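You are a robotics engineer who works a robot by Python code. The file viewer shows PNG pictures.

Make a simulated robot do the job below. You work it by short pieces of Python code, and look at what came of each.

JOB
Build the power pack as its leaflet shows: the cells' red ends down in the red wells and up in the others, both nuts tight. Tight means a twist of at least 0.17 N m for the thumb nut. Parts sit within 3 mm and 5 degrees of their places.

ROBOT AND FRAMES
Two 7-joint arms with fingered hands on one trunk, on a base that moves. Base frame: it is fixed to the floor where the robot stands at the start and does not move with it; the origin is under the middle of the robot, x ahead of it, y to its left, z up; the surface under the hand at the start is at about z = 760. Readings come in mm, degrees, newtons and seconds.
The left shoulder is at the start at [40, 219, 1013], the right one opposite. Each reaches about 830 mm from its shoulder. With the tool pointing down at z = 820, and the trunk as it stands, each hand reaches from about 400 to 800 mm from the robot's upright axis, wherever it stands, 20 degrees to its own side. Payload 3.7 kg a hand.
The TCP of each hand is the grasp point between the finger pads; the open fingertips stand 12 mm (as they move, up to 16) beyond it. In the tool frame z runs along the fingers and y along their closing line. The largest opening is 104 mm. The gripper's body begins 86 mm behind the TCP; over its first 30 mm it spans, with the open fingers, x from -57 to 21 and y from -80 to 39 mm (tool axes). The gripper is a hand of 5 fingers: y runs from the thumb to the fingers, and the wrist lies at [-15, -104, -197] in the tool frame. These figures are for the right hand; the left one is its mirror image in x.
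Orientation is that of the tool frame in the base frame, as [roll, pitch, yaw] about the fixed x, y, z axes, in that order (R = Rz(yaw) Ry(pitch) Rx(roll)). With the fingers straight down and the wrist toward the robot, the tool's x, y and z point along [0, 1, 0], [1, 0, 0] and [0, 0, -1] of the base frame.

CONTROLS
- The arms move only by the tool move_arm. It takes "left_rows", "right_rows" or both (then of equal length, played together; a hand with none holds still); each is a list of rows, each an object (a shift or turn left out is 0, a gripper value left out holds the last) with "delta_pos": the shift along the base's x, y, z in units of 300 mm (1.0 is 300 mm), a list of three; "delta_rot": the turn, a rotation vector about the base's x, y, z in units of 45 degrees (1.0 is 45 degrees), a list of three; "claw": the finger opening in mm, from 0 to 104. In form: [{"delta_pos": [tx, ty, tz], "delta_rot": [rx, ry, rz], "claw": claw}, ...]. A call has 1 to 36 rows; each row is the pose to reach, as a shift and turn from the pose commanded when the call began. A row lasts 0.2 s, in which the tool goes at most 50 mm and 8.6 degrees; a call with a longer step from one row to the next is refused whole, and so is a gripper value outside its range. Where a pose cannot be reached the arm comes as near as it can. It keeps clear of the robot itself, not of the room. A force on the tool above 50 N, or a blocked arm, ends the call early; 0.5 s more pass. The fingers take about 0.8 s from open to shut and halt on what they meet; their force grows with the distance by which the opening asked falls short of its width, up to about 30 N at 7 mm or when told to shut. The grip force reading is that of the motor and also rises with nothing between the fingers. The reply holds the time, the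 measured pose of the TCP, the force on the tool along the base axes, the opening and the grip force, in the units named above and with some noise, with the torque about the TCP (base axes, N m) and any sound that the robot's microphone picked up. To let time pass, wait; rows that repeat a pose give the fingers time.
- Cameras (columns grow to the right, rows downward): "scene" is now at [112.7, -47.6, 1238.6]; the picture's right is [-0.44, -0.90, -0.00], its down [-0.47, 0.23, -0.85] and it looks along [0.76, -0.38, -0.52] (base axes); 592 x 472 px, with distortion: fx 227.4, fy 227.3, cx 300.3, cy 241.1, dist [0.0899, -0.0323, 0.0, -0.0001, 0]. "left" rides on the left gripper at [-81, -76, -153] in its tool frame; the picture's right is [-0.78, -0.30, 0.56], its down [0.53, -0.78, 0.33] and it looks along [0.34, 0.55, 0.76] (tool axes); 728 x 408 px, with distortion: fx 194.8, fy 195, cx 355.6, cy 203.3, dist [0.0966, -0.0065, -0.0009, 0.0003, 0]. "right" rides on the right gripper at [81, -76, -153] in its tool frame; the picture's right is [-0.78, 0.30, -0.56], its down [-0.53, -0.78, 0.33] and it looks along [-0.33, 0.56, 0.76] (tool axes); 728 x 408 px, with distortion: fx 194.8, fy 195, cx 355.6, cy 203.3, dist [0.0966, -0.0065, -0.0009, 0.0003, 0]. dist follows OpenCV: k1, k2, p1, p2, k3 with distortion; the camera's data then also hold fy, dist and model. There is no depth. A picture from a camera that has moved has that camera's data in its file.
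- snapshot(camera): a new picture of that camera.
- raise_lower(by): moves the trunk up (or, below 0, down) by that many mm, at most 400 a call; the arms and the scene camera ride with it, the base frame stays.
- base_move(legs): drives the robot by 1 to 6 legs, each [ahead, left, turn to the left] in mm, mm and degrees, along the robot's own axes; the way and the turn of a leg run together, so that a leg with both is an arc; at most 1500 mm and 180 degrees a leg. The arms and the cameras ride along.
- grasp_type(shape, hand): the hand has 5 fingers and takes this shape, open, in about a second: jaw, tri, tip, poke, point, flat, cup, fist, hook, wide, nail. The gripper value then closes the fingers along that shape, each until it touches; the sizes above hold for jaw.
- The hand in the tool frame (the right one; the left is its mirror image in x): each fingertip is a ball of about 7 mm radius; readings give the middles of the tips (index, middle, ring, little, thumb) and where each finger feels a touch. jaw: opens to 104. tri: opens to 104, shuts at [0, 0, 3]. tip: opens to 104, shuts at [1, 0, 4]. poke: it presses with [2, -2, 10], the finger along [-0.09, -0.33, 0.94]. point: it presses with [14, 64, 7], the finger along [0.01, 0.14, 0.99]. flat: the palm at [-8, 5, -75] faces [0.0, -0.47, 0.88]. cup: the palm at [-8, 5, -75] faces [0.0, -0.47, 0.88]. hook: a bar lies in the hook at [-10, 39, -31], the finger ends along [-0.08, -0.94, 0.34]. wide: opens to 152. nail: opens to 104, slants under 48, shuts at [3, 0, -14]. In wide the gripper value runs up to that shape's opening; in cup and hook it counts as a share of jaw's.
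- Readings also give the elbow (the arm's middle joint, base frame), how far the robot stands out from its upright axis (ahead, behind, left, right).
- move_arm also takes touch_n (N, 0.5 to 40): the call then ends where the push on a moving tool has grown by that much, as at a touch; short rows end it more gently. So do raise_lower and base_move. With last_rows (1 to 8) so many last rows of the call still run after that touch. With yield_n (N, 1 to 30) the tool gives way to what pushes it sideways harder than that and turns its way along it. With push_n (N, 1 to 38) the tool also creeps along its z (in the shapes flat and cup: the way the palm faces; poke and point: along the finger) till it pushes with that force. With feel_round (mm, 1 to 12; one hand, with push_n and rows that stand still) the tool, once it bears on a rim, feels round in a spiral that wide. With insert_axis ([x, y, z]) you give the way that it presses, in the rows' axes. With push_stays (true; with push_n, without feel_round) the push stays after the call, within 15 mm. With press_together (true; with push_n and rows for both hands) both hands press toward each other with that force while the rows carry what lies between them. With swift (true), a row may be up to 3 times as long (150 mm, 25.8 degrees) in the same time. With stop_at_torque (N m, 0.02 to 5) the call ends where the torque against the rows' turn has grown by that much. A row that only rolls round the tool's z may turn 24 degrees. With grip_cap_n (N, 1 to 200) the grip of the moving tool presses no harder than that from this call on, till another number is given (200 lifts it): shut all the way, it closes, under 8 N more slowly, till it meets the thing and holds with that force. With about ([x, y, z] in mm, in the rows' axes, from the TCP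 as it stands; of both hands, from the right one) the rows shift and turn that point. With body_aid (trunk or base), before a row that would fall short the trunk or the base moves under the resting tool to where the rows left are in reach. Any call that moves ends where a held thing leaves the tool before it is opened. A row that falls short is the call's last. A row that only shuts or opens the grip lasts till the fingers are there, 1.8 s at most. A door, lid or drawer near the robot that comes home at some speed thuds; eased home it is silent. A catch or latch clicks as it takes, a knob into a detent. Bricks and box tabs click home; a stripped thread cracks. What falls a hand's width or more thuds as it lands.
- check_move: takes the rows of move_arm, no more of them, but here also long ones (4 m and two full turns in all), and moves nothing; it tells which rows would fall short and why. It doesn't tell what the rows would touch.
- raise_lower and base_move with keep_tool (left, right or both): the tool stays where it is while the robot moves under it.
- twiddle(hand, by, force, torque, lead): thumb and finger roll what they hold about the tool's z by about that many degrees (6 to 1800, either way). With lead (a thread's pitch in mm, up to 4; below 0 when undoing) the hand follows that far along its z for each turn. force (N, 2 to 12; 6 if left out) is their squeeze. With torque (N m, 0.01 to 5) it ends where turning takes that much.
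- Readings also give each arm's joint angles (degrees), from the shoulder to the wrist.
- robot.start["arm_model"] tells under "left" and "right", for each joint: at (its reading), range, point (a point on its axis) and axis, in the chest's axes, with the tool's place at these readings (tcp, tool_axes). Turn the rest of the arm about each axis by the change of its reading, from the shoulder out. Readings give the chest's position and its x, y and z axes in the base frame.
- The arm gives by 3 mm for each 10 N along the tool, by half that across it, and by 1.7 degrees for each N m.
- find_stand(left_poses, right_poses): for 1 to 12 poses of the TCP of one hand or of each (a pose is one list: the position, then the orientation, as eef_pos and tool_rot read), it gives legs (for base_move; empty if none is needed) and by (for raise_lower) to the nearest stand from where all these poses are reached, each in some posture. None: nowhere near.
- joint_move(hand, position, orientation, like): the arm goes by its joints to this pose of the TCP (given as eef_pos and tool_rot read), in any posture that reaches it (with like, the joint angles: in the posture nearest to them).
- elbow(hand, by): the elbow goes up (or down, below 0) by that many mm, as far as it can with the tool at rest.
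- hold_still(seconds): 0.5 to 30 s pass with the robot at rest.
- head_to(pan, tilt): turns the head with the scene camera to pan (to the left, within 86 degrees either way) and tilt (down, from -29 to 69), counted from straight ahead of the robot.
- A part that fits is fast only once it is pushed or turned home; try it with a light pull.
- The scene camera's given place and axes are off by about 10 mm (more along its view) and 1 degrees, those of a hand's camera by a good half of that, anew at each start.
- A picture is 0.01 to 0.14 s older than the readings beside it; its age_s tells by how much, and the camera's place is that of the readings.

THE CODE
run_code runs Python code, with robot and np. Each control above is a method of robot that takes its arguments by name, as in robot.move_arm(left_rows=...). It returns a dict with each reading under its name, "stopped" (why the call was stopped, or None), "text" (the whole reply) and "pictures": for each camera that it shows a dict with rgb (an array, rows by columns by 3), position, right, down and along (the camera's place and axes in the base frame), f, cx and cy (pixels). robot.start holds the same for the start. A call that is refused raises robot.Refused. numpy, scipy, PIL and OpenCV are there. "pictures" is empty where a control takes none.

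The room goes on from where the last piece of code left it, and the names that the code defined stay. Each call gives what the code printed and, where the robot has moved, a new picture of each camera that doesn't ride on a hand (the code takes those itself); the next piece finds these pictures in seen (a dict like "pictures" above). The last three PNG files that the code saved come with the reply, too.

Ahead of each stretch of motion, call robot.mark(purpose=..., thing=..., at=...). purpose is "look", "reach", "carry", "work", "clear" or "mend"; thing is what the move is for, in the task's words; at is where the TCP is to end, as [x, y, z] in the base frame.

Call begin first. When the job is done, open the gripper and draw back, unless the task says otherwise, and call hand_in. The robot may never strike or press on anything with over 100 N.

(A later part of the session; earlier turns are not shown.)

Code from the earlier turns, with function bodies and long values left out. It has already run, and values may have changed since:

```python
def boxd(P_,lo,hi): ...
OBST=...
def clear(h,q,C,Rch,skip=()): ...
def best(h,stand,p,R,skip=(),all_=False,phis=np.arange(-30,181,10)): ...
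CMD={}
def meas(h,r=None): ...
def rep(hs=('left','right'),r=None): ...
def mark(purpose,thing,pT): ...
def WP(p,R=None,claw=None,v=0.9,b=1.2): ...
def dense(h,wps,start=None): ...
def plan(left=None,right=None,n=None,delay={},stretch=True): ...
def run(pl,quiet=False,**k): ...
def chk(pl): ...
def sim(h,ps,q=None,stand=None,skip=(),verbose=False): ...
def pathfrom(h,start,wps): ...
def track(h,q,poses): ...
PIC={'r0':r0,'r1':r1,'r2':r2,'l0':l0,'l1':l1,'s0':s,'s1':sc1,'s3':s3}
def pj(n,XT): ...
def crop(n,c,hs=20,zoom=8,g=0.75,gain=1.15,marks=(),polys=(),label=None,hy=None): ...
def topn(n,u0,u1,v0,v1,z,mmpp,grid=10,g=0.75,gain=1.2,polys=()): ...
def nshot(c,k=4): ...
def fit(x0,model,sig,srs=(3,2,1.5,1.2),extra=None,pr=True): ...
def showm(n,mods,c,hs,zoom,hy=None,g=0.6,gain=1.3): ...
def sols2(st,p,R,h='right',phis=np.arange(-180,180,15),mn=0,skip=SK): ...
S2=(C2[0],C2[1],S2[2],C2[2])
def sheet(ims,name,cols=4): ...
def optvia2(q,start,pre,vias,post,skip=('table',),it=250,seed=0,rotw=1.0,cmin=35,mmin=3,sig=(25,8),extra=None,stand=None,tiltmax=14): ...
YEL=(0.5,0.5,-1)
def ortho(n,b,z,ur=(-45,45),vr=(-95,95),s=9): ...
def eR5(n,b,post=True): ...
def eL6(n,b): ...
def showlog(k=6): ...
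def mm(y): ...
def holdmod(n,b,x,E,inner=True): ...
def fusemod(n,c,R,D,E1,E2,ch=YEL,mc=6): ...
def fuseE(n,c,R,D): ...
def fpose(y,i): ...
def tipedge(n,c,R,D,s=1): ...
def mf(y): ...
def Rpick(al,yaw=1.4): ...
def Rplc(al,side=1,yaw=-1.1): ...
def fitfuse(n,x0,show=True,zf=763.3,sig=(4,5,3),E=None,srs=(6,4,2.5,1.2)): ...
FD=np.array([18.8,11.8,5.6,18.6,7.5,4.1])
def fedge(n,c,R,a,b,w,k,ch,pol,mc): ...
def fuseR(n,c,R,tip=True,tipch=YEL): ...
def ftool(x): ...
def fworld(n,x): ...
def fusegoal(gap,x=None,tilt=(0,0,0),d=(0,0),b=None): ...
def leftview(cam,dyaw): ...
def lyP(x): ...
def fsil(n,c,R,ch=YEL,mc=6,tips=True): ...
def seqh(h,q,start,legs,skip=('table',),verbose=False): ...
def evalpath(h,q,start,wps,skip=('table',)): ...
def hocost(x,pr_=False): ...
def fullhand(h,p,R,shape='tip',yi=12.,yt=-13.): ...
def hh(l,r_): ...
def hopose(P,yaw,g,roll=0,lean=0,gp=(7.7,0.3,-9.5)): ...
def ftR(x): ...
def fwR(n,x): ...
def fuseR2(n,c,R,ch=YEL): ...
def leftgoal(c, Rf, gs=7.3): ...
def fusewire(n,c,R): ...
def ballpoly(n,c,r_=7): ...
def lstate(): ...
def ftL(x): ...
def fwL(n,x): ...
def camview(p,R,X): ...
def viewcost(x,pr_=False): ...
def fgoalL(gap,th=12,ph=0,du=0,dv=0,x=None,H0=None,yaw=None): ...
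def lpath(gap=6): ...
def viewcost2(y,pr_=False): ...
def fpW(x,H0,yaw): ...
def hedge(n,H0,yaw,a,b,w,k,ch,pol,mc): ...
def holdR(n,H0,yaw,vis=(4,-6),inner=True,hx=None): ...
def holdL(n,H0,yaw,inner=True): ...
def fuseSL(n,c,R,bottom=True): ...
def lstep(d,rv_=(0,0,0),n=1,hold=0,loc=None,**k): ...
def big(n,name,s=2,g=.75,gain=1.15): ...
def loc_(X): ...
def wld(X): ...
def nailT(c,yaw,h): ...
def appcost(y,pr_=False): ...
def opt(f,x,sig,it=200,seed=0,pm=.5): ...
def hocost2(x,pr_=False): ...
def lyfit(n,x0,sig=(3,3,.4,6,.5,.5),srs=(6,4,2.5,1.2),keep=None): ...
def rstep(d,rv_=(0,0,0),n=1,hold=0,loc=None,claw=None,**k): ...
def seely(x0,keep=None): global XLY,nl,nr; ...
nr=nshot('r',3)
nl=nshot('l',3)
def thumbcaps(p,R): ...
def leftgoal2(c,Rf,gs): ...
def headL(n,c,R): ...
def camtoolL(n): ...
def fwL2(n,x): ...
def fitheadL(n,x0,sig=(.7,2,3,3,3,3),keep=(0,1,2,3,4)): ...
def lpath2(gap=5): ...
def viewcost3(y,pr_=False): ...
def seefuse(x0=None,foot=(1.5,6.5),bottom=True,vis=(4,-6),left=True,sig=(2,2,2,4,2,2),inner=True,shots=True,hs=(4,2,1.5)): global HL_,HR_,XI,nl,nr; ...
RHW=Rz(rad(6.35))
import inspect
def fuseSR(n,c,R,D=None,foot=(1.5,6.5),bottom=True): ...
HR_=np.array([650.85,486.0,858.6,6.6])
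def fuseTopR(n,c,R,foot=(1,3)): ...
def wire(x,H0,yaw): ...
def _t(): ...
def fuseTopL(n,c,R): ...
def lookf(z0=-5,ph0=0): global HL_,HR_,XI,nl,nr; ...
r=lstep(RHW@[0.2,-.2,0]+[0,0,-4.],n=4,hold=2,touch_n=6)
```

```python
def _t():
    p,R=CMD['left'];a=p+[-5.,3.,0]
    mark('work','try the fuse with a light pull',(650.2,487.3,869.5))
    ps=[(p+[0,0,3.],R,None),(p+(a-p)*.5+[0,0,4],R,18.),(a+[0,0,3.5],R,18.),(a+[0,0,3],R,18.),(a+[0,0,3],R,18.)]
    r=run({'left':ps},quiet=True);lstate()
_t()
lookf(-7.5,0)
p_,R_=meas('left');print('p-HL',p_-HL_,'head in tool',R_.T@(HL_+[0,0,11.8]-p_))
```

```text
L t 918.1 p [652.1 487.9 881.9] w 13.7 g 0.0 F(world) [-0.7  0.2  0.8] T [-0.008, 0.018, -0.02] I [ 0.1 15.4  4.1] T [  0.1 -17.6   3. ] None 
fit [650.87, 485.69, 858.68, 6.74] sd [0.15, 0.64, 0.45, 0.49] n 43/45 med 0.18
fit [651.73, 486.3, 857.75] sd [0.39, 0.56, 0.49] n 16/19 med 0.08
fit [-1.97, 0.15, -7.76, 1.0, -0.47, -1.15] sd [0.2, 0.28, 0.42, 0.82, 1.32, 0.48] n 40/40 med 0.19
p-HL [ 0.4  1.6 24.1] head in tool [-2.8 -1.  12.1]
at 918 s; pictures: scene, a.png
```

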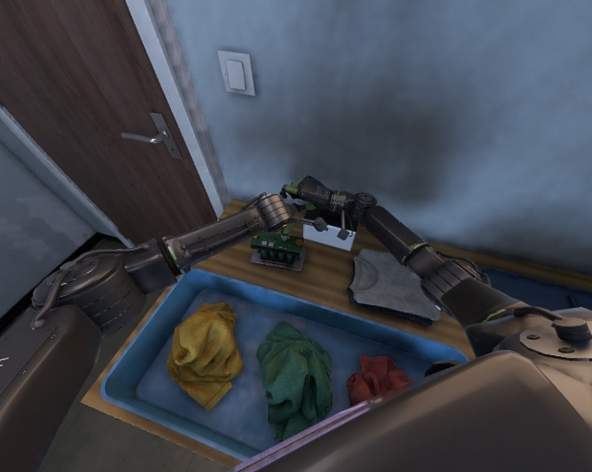

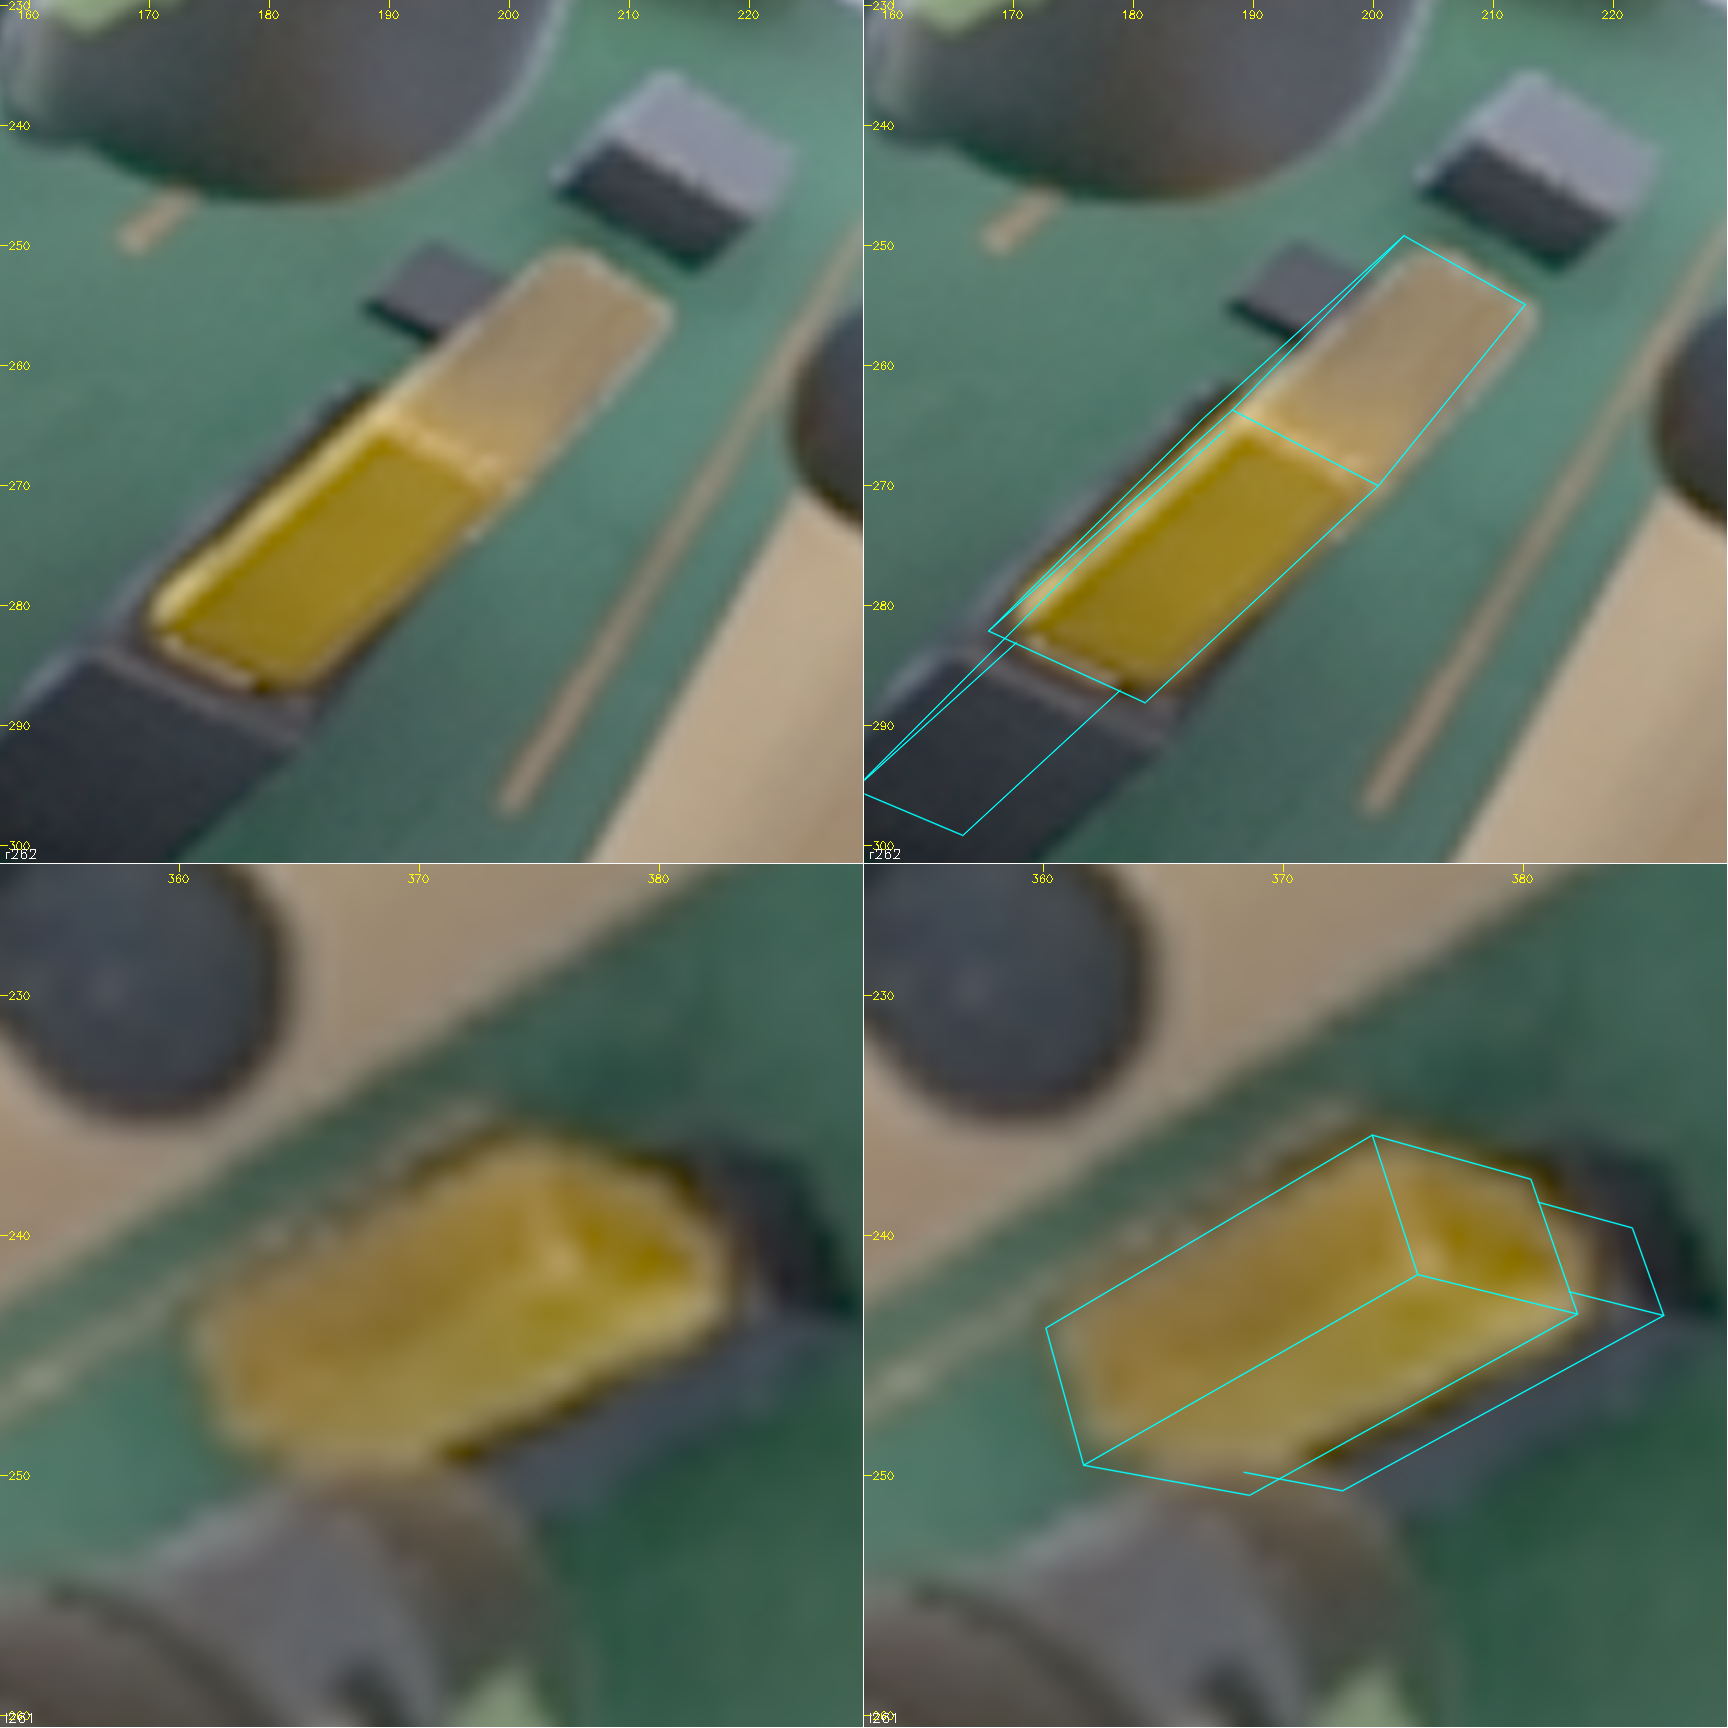

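```python
def _t():
    p,R=CMD['left'];a=p+R@[-1.4,-1.4,12.6]
    ps=[(p+(a-p)*t,R,18.) for t in (.25,.5,.75,1,1)]
    r=run({'left':ps},quiet=True,touch_n=4);lstate()
    if r['stopped']: return
    r=run({'left':[(a,R,0.)]},quiet=True,grip_cap_n=5);lstate()
    r=lstep([0,0,1.8],n=3,hold=2,touch_n=3);print(r.get('left_mean force'))
_t()
lookf(-7.5,0)
```

```text
L t 919.3 p [651.9 487.9 868.2] w 13.9 g 0.1 F(world) [ 0.5 -0.3 -0.6] T [0.026, -0.032, 0.0] I [ 0.1 15.4  4.1] T [  0.1 -17.6   3. ] None 
L t 920.6 p [652.1 488.3 868. ] w 1.7 g 5.0 F(world) [ 1.9 -0.   0.4] T [0.021, -0.045, 0.01] I [-1.4  7.7  4.6] T [-0.3 -8.9  2.6] [[-1.2, 3.2, 5.4], None, None, None, [-0.9, -3.8, 2.5]] 
L t 921.8 p [651.8 488.3 868.6] w 1.4 g 4.2 F(world) [ 1.7  0.8 -3.1] T [-0.01, -0.027, -0.01] I [-1.4  7.7  4.6] T [-0.3 -8.9  2.6] [[-1.3, 3.7, 5.0], None, None, None, [-1.0, -2.5, 2.3]] 
[2.22, -1.41, -2.42]
fit [650.96, 485.76, 858.63, 6.63] sd [0.18, 0.64, 0.46, 0.49] n 32/45 med 0.11
fit [651.92, 486.95, 857.8] sd [0.5, 0.58, 0.49] n 13/19 med 0.04
fit [-1.92, -0.08, -6.72, 2.63, 2.17, -1.02] sd [0.21, 0.3, 1.15, 0.92, 3.13, 0.49] n 26/40 med 0.32
at 922 s; pictures: scene, a.png
```

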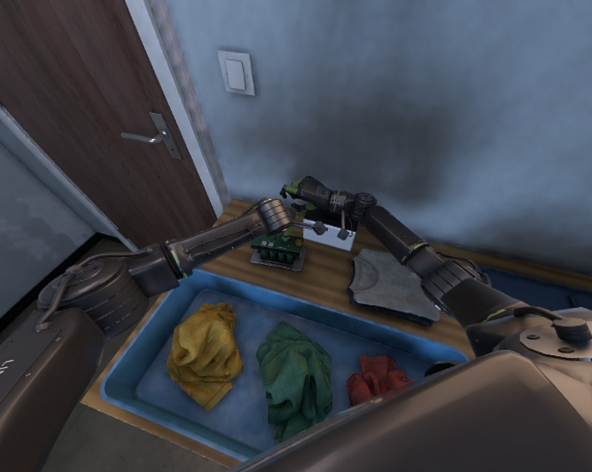

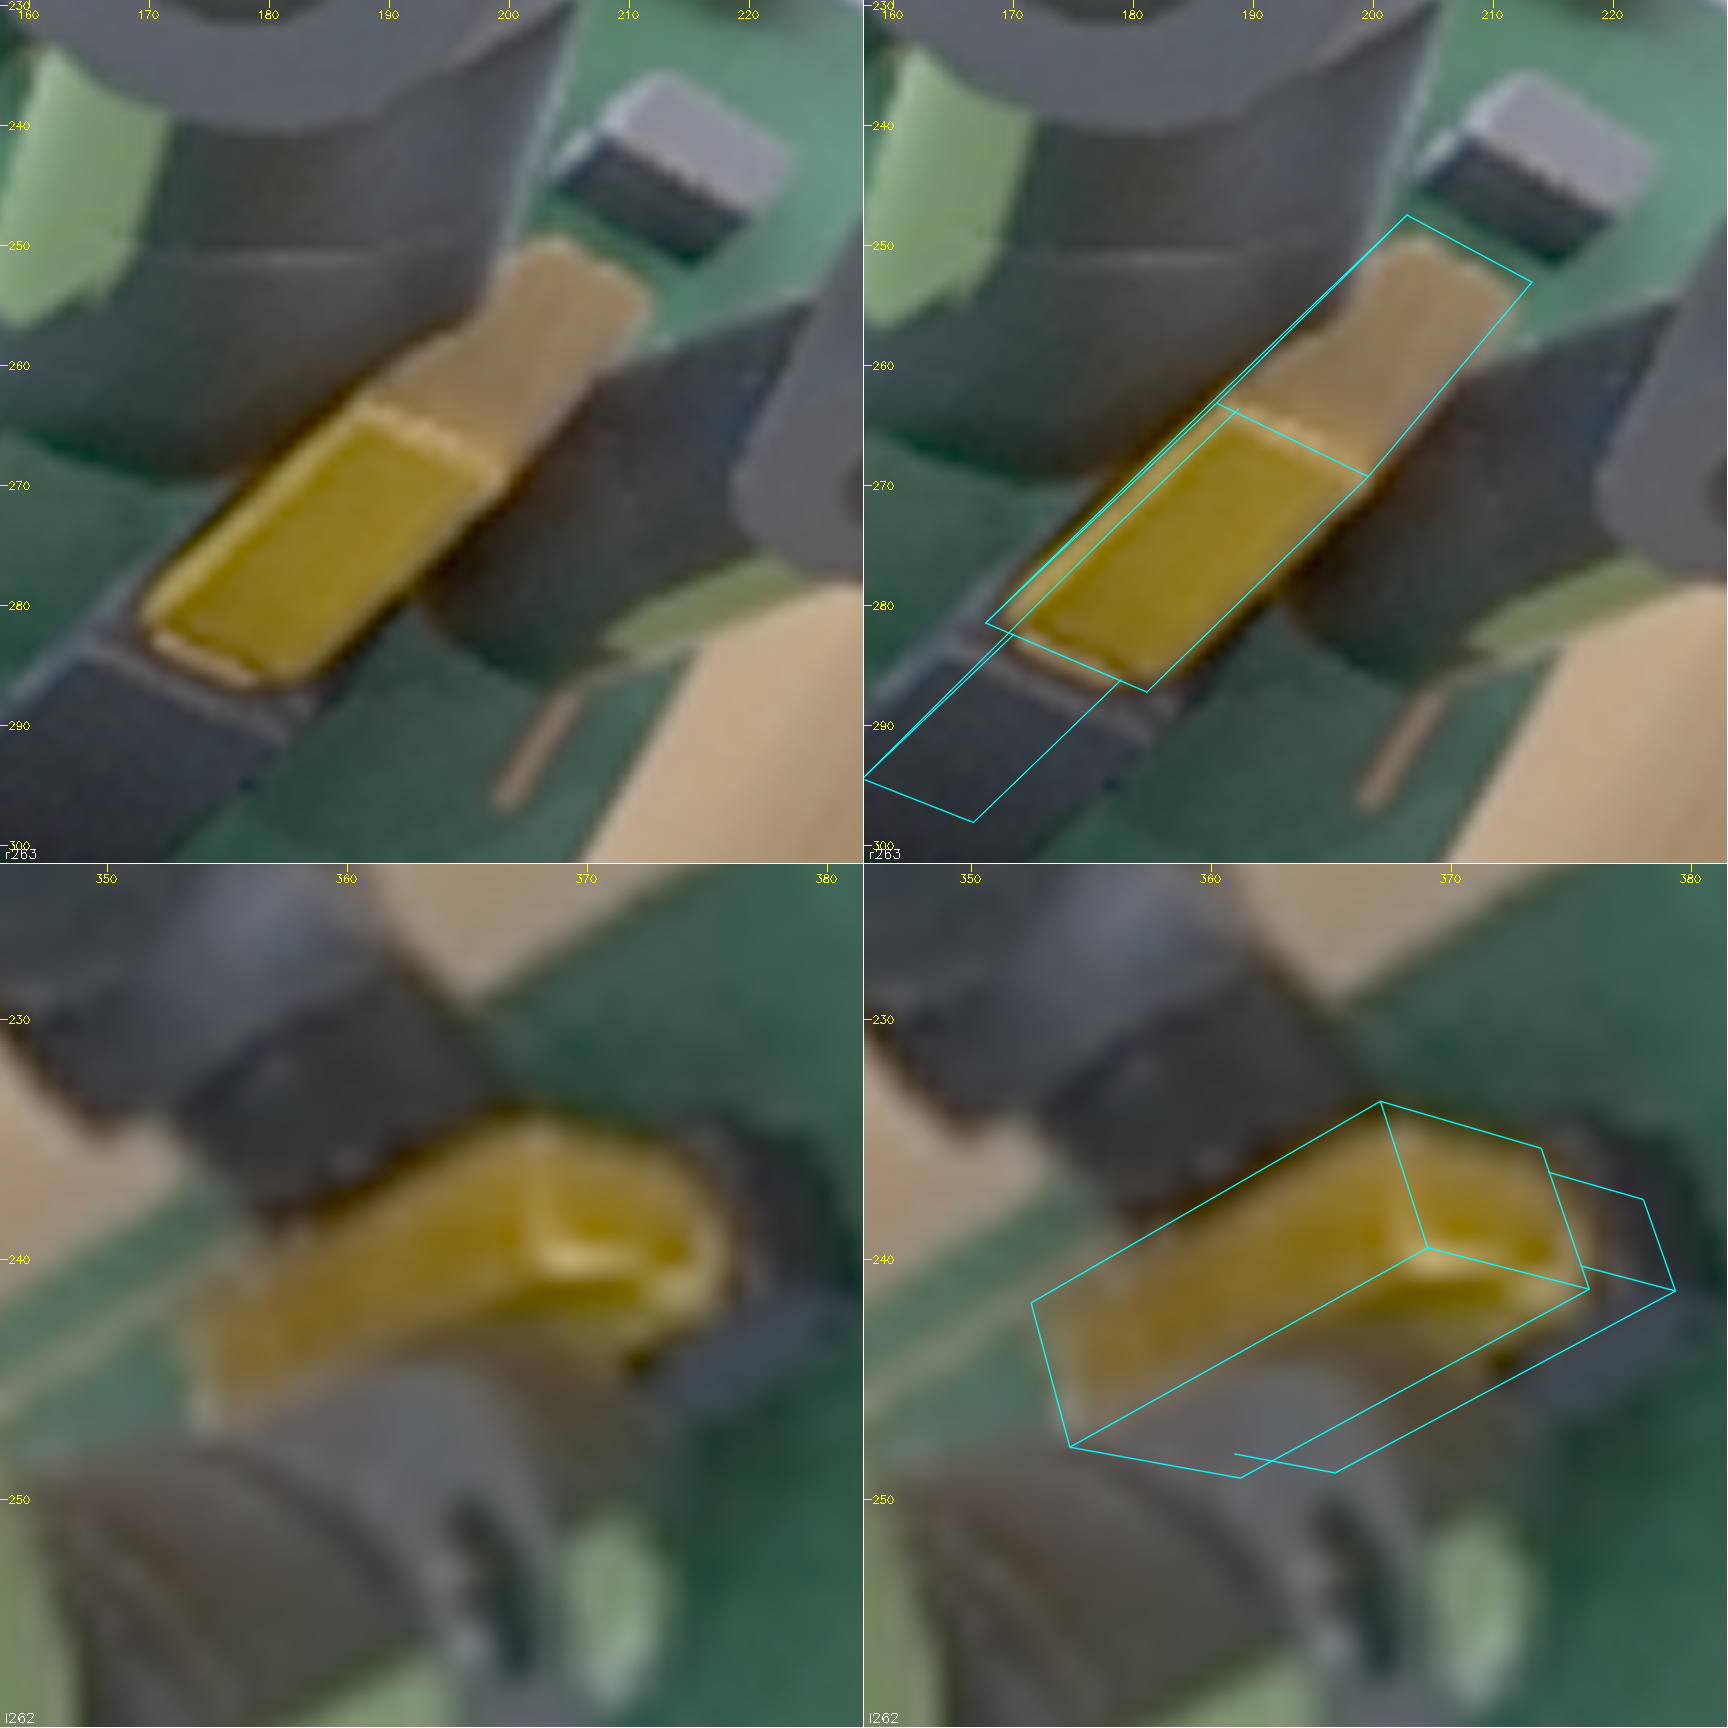

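```python
def _t():
    p,R=CMD['left'];a=p+RHW@[1.0,0,0]+[0,0,-3.8];b=a+[0,0,2.2]
    ps=[(p+(a-p)*t,R,None) for t in (.33,.67,1,1)]
    r=run({'left':ps},quiet=True);lstate()
    mark('clear','let go of the fuse',b+[0,0,2])
    r=run({'left':[(b,R,None),(b,R,20.)]},quiet=True);lstate()
_t()
lookf(-7.5,0)
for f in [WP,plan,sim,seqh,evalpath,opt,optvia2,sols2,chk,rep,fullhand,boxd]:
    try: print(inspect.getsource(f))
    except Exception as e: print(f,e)
print(OBST);print(PCOV,S2)
```

```text
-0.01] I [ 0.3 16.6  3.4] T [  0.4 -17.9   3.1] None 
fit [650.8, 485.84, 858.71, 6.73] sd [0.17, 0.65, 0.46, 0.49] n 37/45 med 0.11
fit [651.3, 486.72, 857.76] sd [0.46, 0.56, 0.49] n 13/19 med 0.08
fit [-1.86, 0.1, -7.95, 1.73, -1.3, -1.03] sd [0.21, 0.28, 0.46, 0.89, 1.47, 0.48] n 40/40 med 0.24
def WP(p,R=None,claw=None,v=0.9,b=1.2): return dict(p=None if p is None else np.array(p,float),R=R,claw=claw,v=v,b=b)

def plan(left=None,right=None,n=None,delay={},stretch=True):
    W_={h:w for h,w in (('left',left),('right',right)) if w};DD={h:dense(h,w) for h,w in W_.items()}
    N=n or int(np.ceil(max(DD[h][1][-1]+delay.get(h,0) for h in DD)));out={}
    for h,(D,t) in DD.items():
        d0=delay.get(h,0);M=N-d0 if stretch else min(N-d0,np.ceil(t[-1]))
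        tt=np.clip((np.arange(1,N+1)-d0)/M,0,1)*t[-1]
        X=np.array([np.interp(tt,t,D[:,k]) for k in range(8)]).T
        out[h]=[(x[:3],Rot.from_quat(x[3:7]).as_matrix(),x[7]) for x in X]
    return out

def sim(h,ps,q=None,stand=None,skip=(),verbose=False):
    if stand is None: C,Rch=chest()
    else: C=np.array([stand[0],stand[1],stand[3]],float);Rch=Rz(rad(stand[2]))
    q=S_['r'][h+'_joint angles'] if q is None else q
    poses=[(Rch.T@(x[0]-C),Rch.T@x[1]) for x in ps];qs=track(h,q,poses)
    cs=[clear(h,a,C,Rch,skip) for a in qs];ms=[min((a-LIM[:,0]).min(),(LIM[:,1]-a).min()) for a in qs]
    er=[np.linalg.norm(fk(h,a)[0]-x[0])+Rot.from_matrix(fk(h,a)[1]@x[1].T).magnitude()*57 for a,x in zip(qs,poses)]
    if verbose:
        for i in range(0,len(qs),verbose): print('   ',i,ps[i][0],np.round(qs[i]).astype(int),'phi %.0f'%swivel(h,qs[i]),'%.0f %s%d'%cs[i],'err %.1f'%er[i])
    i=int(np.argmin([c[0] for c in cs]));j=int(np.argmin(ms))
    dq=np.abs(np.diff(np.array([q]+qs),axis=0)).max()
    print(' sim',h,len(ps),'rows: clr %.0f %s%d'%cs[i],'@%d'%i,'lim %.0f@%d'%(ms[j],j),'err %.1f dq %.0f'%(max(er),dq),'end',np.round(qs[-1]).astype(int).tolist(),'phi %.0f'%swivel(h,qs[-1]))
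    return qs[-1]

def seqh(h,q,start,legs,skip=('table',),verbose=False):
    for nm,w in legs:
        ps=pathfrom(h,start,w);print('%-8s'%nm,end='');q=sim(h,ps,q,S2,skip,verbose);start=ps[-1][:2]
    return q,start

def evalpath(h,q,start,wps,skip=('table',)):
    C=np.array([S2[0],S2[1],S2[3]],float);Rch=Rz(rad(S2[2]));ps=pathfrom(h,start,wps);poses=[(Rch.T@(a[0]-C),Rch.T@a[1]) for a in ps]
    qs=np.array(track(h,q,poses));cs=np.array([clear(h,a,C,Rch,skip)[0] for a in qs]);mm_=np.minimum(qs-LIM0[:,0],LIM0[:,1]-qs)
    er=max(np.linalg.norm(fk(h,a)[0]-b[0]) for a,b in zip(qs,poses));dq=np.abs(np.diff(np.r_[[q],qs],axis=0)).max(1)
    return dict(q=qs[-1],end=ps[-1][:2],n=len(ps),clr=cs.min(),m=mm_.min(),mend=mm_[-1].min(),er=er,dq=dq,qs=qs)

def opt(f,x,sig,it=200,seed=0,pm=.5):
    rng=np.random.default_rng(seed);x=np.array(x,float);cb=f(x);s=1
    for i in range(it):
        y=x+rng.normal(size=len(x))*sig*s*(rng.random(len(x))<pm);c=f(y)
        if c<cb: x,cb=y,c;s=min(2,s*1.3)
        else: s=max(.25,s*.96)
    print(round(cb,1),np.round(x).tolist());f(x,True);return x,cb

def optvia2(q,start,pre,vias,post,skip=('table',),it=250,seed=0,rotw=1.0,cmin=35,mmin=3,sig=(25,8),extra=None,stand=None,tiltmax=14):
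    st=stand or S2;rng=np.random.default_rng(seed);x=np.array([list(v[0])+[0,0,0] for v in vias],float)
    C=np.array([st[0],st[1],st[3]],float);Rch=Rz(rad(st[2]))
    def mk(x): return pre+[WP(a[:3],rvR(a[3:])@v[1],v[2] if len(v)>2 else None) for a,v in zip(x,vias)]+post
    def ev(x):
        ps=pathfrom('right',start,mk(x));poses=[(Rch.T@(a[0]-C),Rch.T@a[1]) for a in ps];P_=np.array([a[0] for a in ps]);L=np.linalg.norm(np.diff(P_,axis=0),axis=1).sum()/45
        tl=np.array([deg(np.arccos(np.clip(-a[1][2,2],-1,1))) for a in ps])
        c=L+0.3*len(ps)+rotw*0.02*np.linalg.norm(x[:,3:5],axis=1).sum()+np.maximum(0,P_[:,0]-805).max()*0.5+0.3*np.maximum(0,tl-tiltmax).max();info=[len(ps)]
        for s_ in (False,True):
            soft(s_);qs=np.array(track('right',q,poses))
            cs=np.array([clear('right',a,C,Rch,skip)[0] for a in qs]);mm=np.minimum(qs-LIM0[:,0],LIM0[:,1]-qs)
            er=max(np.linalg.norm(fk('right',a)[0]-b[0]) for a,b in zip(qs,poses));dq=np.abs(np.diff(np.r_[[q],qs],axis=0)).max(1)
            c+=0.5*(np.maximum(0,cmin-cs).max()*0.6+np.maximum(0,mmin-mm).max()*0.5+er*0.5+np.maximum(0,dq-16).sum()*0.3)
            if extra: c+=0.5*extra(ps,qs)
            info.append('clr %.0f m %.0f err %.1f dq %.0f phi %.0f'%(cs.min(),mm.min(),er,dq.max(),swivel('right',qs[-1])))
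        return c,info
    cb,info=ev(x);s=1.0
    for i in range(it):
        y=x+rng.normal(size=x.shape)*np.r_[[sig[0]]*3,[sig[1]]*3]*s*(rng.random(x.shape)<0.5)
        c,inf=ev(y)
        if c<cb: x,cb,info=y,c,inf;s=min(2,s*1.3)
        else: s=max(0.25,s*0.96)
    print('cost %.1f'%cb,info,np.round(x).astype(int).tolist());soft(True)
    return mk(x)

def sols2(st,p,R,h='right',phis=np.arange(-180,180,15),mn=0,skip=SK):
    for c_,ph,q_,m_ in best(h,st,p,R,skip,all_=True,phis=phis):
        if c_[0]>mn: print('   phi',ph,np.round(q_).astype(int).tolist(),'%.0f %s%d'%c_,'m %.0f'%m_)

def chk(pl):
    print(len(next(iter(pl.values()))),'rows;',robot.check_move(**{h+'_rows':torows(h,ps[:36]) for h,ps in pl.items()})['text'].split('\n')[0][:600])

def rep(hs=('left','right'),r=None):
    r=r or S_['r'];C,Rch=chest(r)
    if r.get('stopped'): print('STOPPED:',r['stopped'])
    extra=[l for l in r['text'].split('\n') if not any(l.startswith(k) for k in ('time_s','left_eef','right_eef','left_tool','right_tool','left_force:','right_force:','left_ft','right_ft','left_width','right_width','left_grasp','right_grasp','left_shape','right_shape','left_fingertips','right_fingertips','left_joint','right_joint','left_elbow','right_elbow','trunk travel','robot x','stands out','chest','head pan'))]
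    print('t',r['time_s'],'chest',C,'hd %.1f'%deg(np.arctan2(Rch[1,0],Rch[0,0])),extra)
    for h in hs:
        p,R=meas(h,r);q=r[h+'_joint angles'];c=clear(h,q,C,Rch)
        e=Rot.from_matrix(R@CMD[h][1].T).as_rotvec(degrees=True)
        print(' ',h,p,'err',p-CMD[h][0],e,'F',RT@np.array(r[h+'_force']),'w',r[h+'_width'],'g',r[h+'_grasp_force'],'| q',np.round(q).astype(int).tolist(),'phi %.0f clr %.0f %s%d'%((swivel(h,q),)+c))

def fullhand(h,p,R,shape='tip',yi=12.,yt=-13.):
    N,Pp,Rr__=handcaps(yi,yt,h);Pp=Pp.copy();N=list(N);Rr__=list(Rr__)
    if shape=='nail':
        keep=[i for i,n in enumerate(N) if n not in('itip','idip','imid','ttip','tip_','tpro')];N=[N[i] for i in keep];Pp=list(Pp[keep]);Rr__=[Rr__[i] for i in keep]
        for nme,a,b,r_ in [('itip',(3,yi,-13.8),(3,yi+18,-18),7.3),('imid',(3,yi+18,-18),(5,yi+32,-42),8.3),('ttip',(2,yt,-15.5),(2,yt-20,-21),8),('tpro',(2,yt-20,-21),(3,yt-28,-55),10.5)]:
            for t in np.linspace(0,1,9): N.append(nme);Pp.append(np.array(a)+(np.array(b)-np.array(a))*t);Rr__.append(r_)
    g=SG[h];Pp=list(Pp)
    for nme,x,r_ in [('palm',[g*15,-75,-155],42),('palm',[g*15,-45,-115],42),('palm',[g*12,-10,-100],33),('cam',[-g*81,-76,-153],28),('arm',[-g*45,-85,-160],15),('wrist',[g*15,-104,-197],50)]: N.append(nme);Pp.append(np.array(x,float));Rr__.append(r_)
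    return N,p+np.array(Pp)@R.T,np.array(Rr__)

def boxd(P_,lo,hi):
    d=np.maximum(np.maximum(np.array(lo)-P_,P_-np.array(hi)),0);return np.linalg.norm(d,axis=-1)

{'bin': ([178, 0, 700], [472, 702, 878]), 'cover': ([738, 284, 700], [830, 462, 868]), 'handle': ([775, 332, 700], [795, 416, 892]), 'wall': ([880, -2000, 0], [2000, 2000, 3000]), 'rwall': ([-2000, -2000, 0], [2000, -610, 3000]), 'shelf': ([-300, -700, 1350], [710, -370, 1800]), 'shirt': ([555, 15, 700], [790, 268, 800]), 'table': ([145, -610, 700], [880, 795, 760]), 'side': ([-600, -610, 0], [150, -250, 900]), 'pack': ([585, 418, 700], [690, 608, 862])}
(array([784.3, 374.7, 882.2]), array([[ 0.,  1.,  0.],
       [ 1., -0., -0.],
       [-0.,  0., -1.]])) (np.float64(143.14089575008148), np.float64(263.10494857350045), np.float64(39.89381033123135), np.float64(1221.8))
at 924 s; pictures: scene, a.png
```

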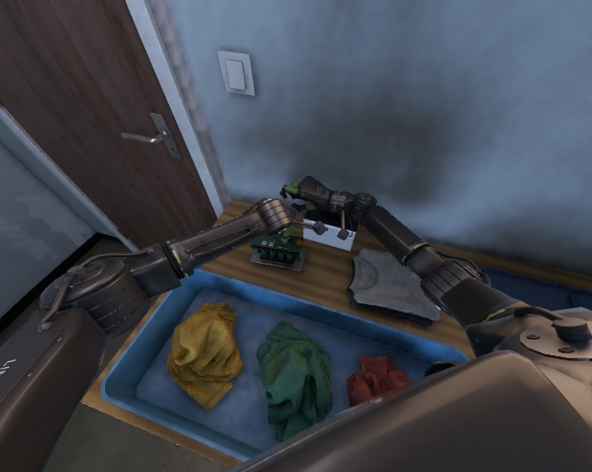

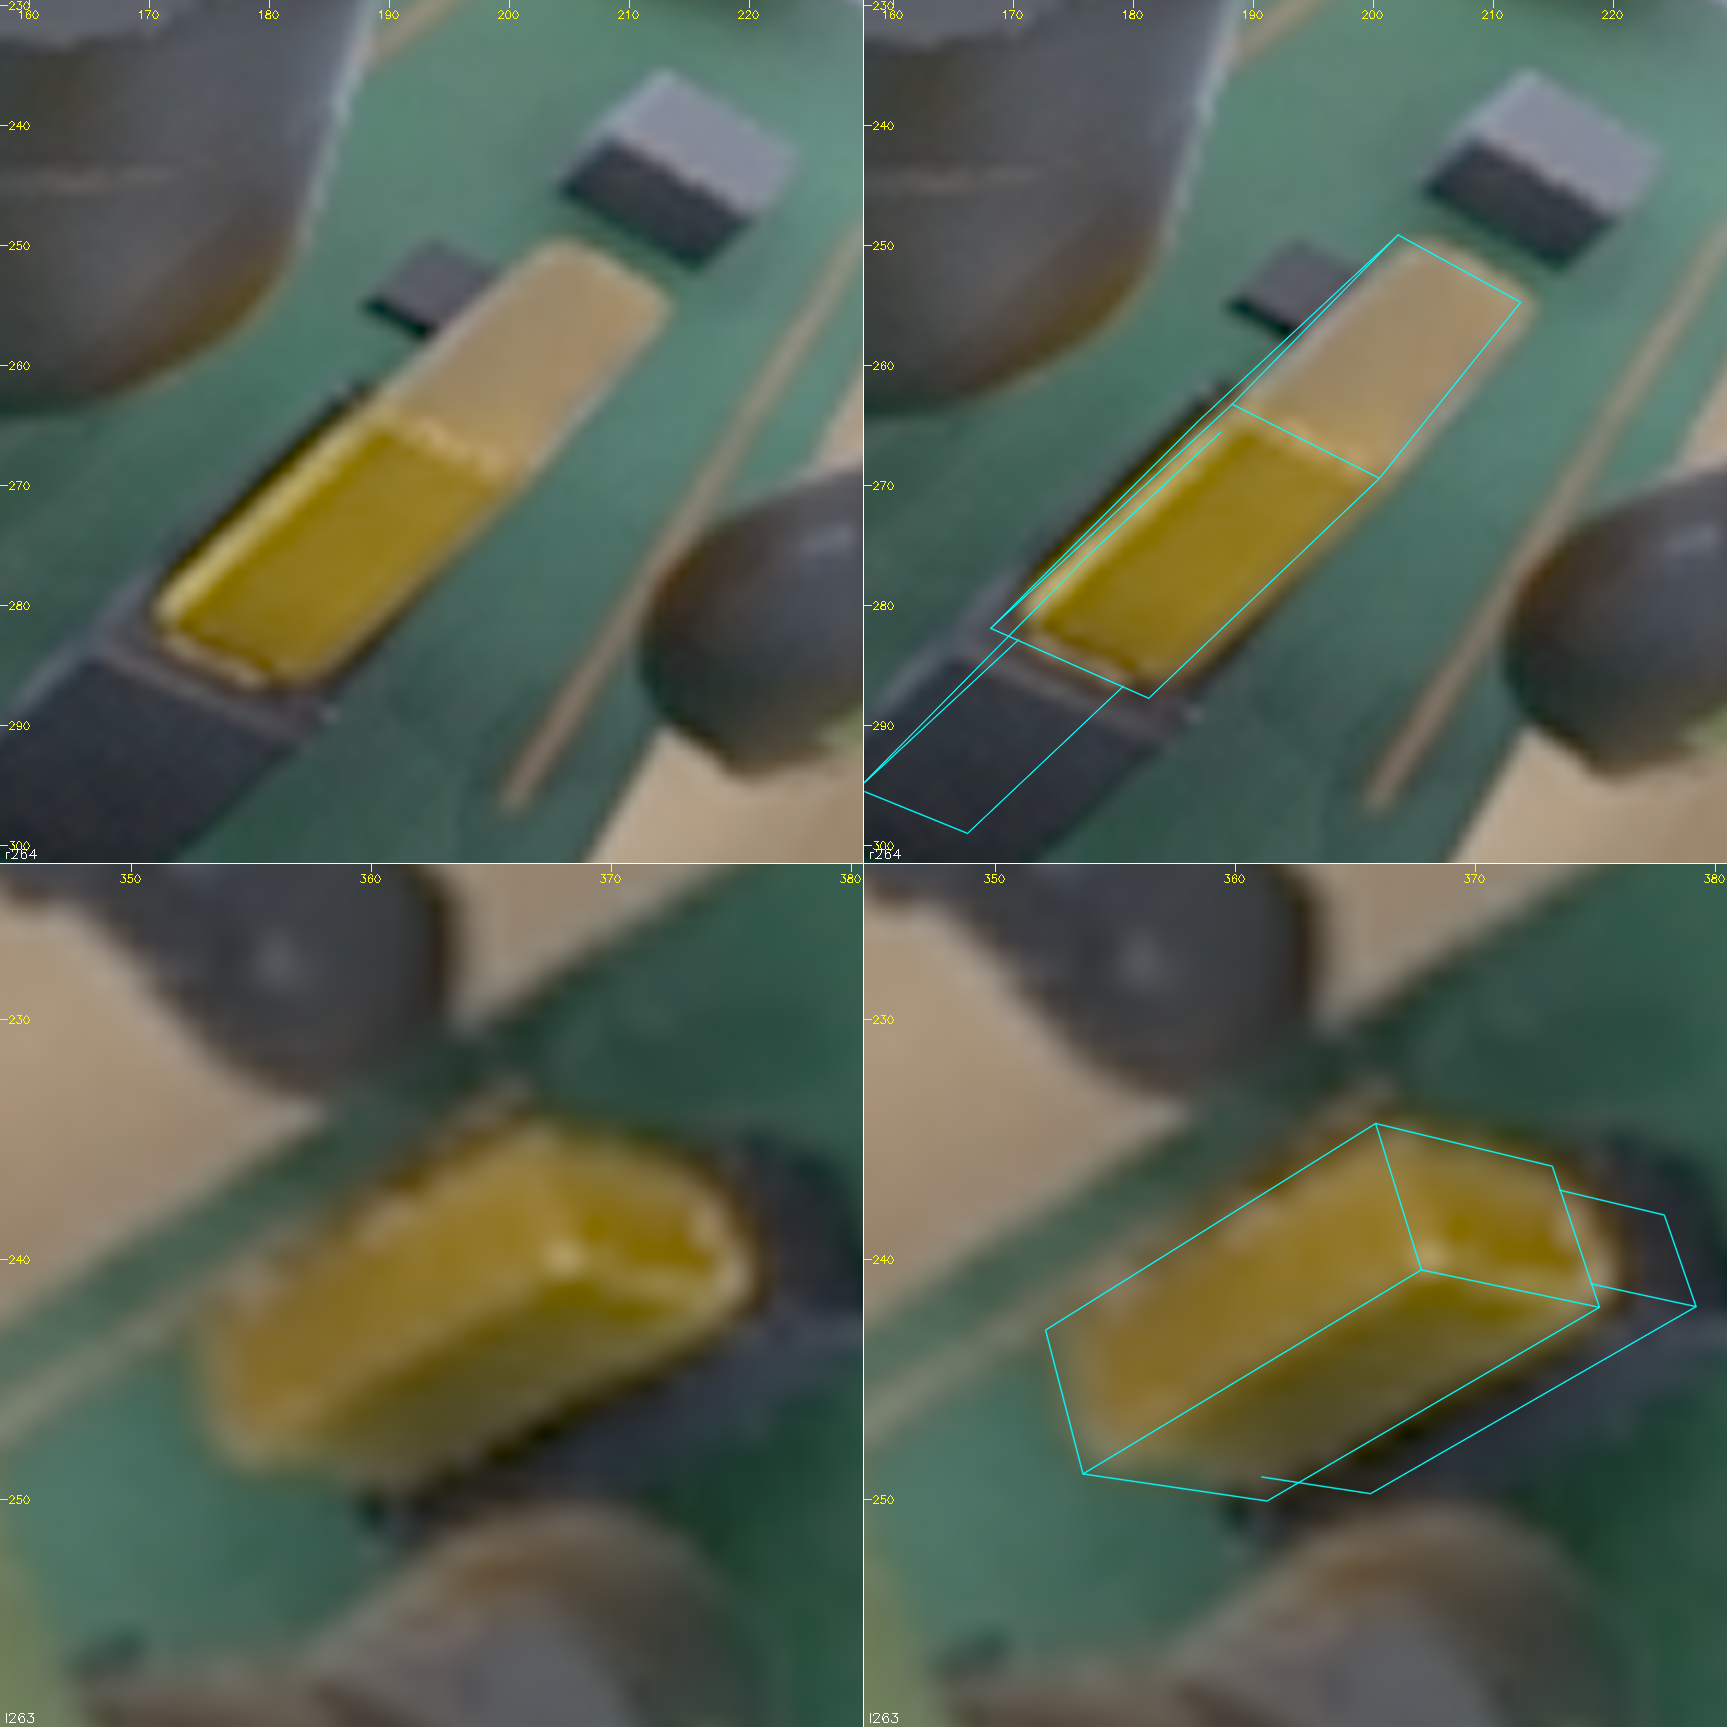

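```python
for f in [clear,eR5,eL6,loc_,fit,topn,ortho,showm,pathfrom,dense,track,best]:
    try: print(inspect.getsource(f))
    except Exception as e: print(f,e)
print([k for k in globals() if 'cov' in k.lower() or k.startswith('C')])
print([k for k in PIC if not (k[0] in 'lr' and k[1:].isdigit())])
big(nl,'b.png',2.6)
```

```text
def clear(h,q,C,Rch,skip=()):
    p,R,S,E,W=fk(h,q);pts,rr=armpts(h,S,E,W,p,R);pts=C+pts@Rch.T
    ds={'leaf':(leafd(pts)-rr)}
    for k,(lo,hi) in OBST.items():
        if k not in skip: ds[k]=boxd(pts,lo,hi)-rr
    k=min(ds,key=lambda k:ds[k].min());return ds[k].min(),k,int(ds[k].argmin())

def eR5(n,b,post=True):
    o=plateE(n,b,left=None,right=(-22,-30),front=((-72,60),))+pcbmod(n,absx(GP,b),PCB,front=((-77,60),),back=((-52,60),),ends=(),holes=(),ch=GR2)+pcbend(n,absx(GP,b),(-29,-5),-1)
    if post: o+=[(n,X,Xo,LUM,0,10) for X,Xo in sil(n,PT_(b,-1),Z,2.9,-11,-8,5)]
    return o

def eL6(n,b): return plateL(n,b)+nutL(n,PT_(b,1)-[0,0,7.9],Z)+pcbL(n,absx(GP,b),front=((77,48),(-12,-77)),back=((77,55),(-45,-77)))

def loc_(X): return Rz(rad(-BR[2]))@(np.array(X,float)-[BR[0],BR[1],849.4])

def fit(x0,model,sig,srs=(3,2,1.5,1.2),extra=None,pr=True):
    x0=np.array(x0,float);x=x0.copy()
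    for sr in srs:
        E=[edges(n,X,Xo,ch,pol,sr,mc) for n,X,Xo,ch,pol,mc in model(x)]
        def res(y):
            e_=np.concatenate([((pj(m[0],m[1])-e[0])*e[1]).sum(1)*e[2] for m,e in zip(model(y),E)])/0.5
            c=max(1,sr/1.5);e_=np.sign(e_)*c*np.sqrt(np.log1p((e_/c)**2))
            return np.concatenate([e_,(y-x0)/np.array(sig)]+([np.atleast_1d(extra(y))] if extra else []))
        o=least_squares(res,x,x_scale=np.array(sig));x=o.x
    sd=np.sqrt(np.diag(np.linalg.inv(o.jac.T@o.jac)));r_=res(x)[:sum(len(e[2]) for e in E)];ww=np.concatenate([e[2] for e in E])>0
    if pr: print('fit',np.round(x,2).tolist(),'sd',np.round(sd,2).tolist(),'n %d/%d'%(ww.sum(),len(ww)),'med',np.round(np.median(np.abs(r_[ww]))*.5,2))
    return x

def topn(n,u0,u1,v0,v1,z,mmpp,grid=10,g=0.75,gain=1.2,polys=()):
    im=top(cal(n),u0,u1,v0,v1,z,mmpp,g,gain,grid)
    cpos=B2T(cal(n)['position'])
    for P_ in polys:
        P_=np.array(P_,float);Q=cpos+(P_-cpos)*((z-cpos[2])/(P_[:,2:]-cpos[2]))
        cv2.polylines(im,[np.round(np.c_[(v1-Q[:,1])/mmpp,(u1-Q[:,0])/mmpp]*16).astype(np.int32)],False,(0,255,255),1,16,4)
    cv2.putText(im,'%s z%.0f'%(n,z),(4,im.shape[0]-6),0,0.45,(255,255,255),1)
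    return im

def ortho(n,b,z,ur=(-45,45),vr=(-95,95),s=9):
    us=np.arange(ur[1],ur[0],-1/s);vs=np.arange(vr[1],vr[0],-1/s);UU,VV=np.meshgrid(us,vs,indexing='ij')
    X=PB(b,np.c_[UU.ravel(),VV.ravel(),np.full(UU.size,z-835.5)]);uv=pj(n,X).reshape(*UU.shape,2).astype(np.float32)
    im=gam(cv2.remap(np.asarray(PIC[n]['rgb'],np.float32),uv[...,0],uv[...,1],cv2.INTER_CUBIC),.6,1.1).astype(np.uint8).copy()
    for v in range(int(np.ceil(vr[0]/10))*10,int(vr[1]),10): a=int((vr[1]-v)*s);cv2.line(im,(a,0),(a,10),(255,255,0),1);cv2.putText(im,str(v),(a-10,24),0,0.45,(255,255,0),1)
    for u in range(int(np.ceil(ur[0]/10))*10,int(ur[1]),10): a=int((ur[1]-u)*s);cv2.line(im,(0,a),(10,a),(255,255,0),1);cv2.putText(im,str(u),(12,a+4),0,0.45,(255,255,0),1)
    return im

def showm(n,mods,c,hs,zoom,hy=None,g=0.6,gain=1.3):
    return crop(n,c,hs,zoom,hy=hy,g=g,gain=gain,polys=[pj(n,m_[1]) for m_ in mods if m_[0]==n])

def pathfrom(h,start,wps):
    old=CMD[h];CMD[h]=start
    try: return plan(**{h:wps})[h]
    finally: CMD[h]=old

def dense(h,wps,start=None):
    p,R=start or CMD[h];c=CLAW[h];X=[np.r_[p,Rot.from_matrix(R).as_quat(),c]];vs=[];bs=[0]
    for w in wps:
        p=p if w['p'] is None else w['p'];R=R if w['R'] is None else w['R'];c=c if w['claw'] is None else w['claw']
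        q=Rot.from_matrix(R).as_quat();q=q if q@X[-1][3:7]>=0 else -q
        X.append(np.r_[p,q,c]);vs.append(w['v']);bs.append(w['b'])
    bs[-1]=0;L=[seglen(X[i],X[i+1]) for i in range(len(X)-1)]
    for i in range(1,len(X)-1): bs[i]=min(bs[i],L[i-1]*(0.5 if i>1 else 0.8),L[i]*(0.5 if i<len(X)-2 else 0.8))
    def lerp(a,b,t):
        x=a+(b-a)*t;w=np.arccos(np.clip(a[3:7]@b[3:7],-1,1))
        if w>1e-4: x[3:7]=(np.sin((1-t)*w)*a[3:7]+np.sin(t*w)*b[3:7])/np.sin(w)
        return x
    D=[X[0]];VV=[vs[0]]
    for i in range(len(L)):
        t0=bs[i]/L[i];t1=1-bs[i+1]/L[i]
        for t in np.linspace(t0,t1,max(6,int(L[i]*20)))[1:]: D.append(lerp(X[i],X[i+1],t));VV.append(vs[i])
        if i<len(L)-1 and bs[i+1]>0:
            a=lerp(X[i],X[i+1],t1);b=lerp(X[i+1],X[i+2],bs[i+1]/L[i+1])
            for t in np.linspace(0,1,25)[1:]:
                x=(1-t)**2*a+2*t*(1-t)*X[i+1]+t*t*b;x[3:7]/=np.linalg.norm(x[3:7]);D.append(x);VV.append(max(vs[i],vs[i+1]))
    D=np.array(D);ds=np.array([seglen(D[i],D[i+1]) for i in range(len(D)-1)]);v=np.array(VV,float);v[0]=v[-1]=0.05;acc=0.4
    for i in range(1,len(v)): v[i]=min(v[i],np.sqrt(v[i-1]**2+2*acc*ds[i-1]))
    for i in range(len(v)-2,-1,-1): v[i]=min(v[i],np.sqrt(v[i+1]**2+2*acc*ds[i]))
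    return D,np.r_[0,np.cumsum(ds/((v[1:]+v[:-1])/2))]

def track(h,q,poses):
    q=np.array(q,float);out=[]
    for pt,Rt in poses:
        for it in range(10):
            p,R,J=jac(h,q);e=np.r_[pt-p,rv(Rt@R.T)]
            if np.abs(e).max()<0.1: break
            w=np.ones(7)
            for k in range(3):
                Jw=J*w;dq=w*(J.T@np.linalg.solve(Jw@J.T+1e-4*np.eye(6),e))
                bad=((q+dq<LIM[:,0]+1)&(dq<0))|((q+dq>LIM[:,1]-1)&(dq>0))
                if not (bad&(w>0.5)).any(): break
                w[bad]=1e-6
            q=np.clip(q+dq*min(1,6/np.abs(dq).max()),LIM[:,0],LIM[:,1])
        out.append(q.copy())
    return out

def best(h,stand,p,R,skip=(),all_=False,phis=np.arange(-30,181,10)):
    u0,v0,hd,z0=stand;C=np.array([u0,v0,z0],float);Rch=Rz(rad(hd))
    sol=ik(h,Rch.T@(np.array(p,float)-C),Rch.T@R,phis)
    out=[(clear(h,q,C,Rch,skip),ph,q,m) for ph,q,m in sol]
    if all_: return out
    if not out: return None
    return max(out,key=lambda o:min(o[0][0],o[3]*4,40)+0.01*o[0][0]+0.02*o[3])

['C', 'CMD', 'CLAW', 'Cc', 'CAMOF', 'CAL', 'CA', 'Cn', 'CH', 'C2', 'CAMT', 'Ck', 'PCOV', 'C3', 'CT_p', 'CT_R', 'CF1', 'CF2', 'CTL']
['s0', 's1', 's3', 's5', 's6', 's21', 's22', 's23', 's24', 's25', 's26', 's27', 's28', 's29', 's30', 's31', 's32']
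at 924 s; pictures: b.png
```

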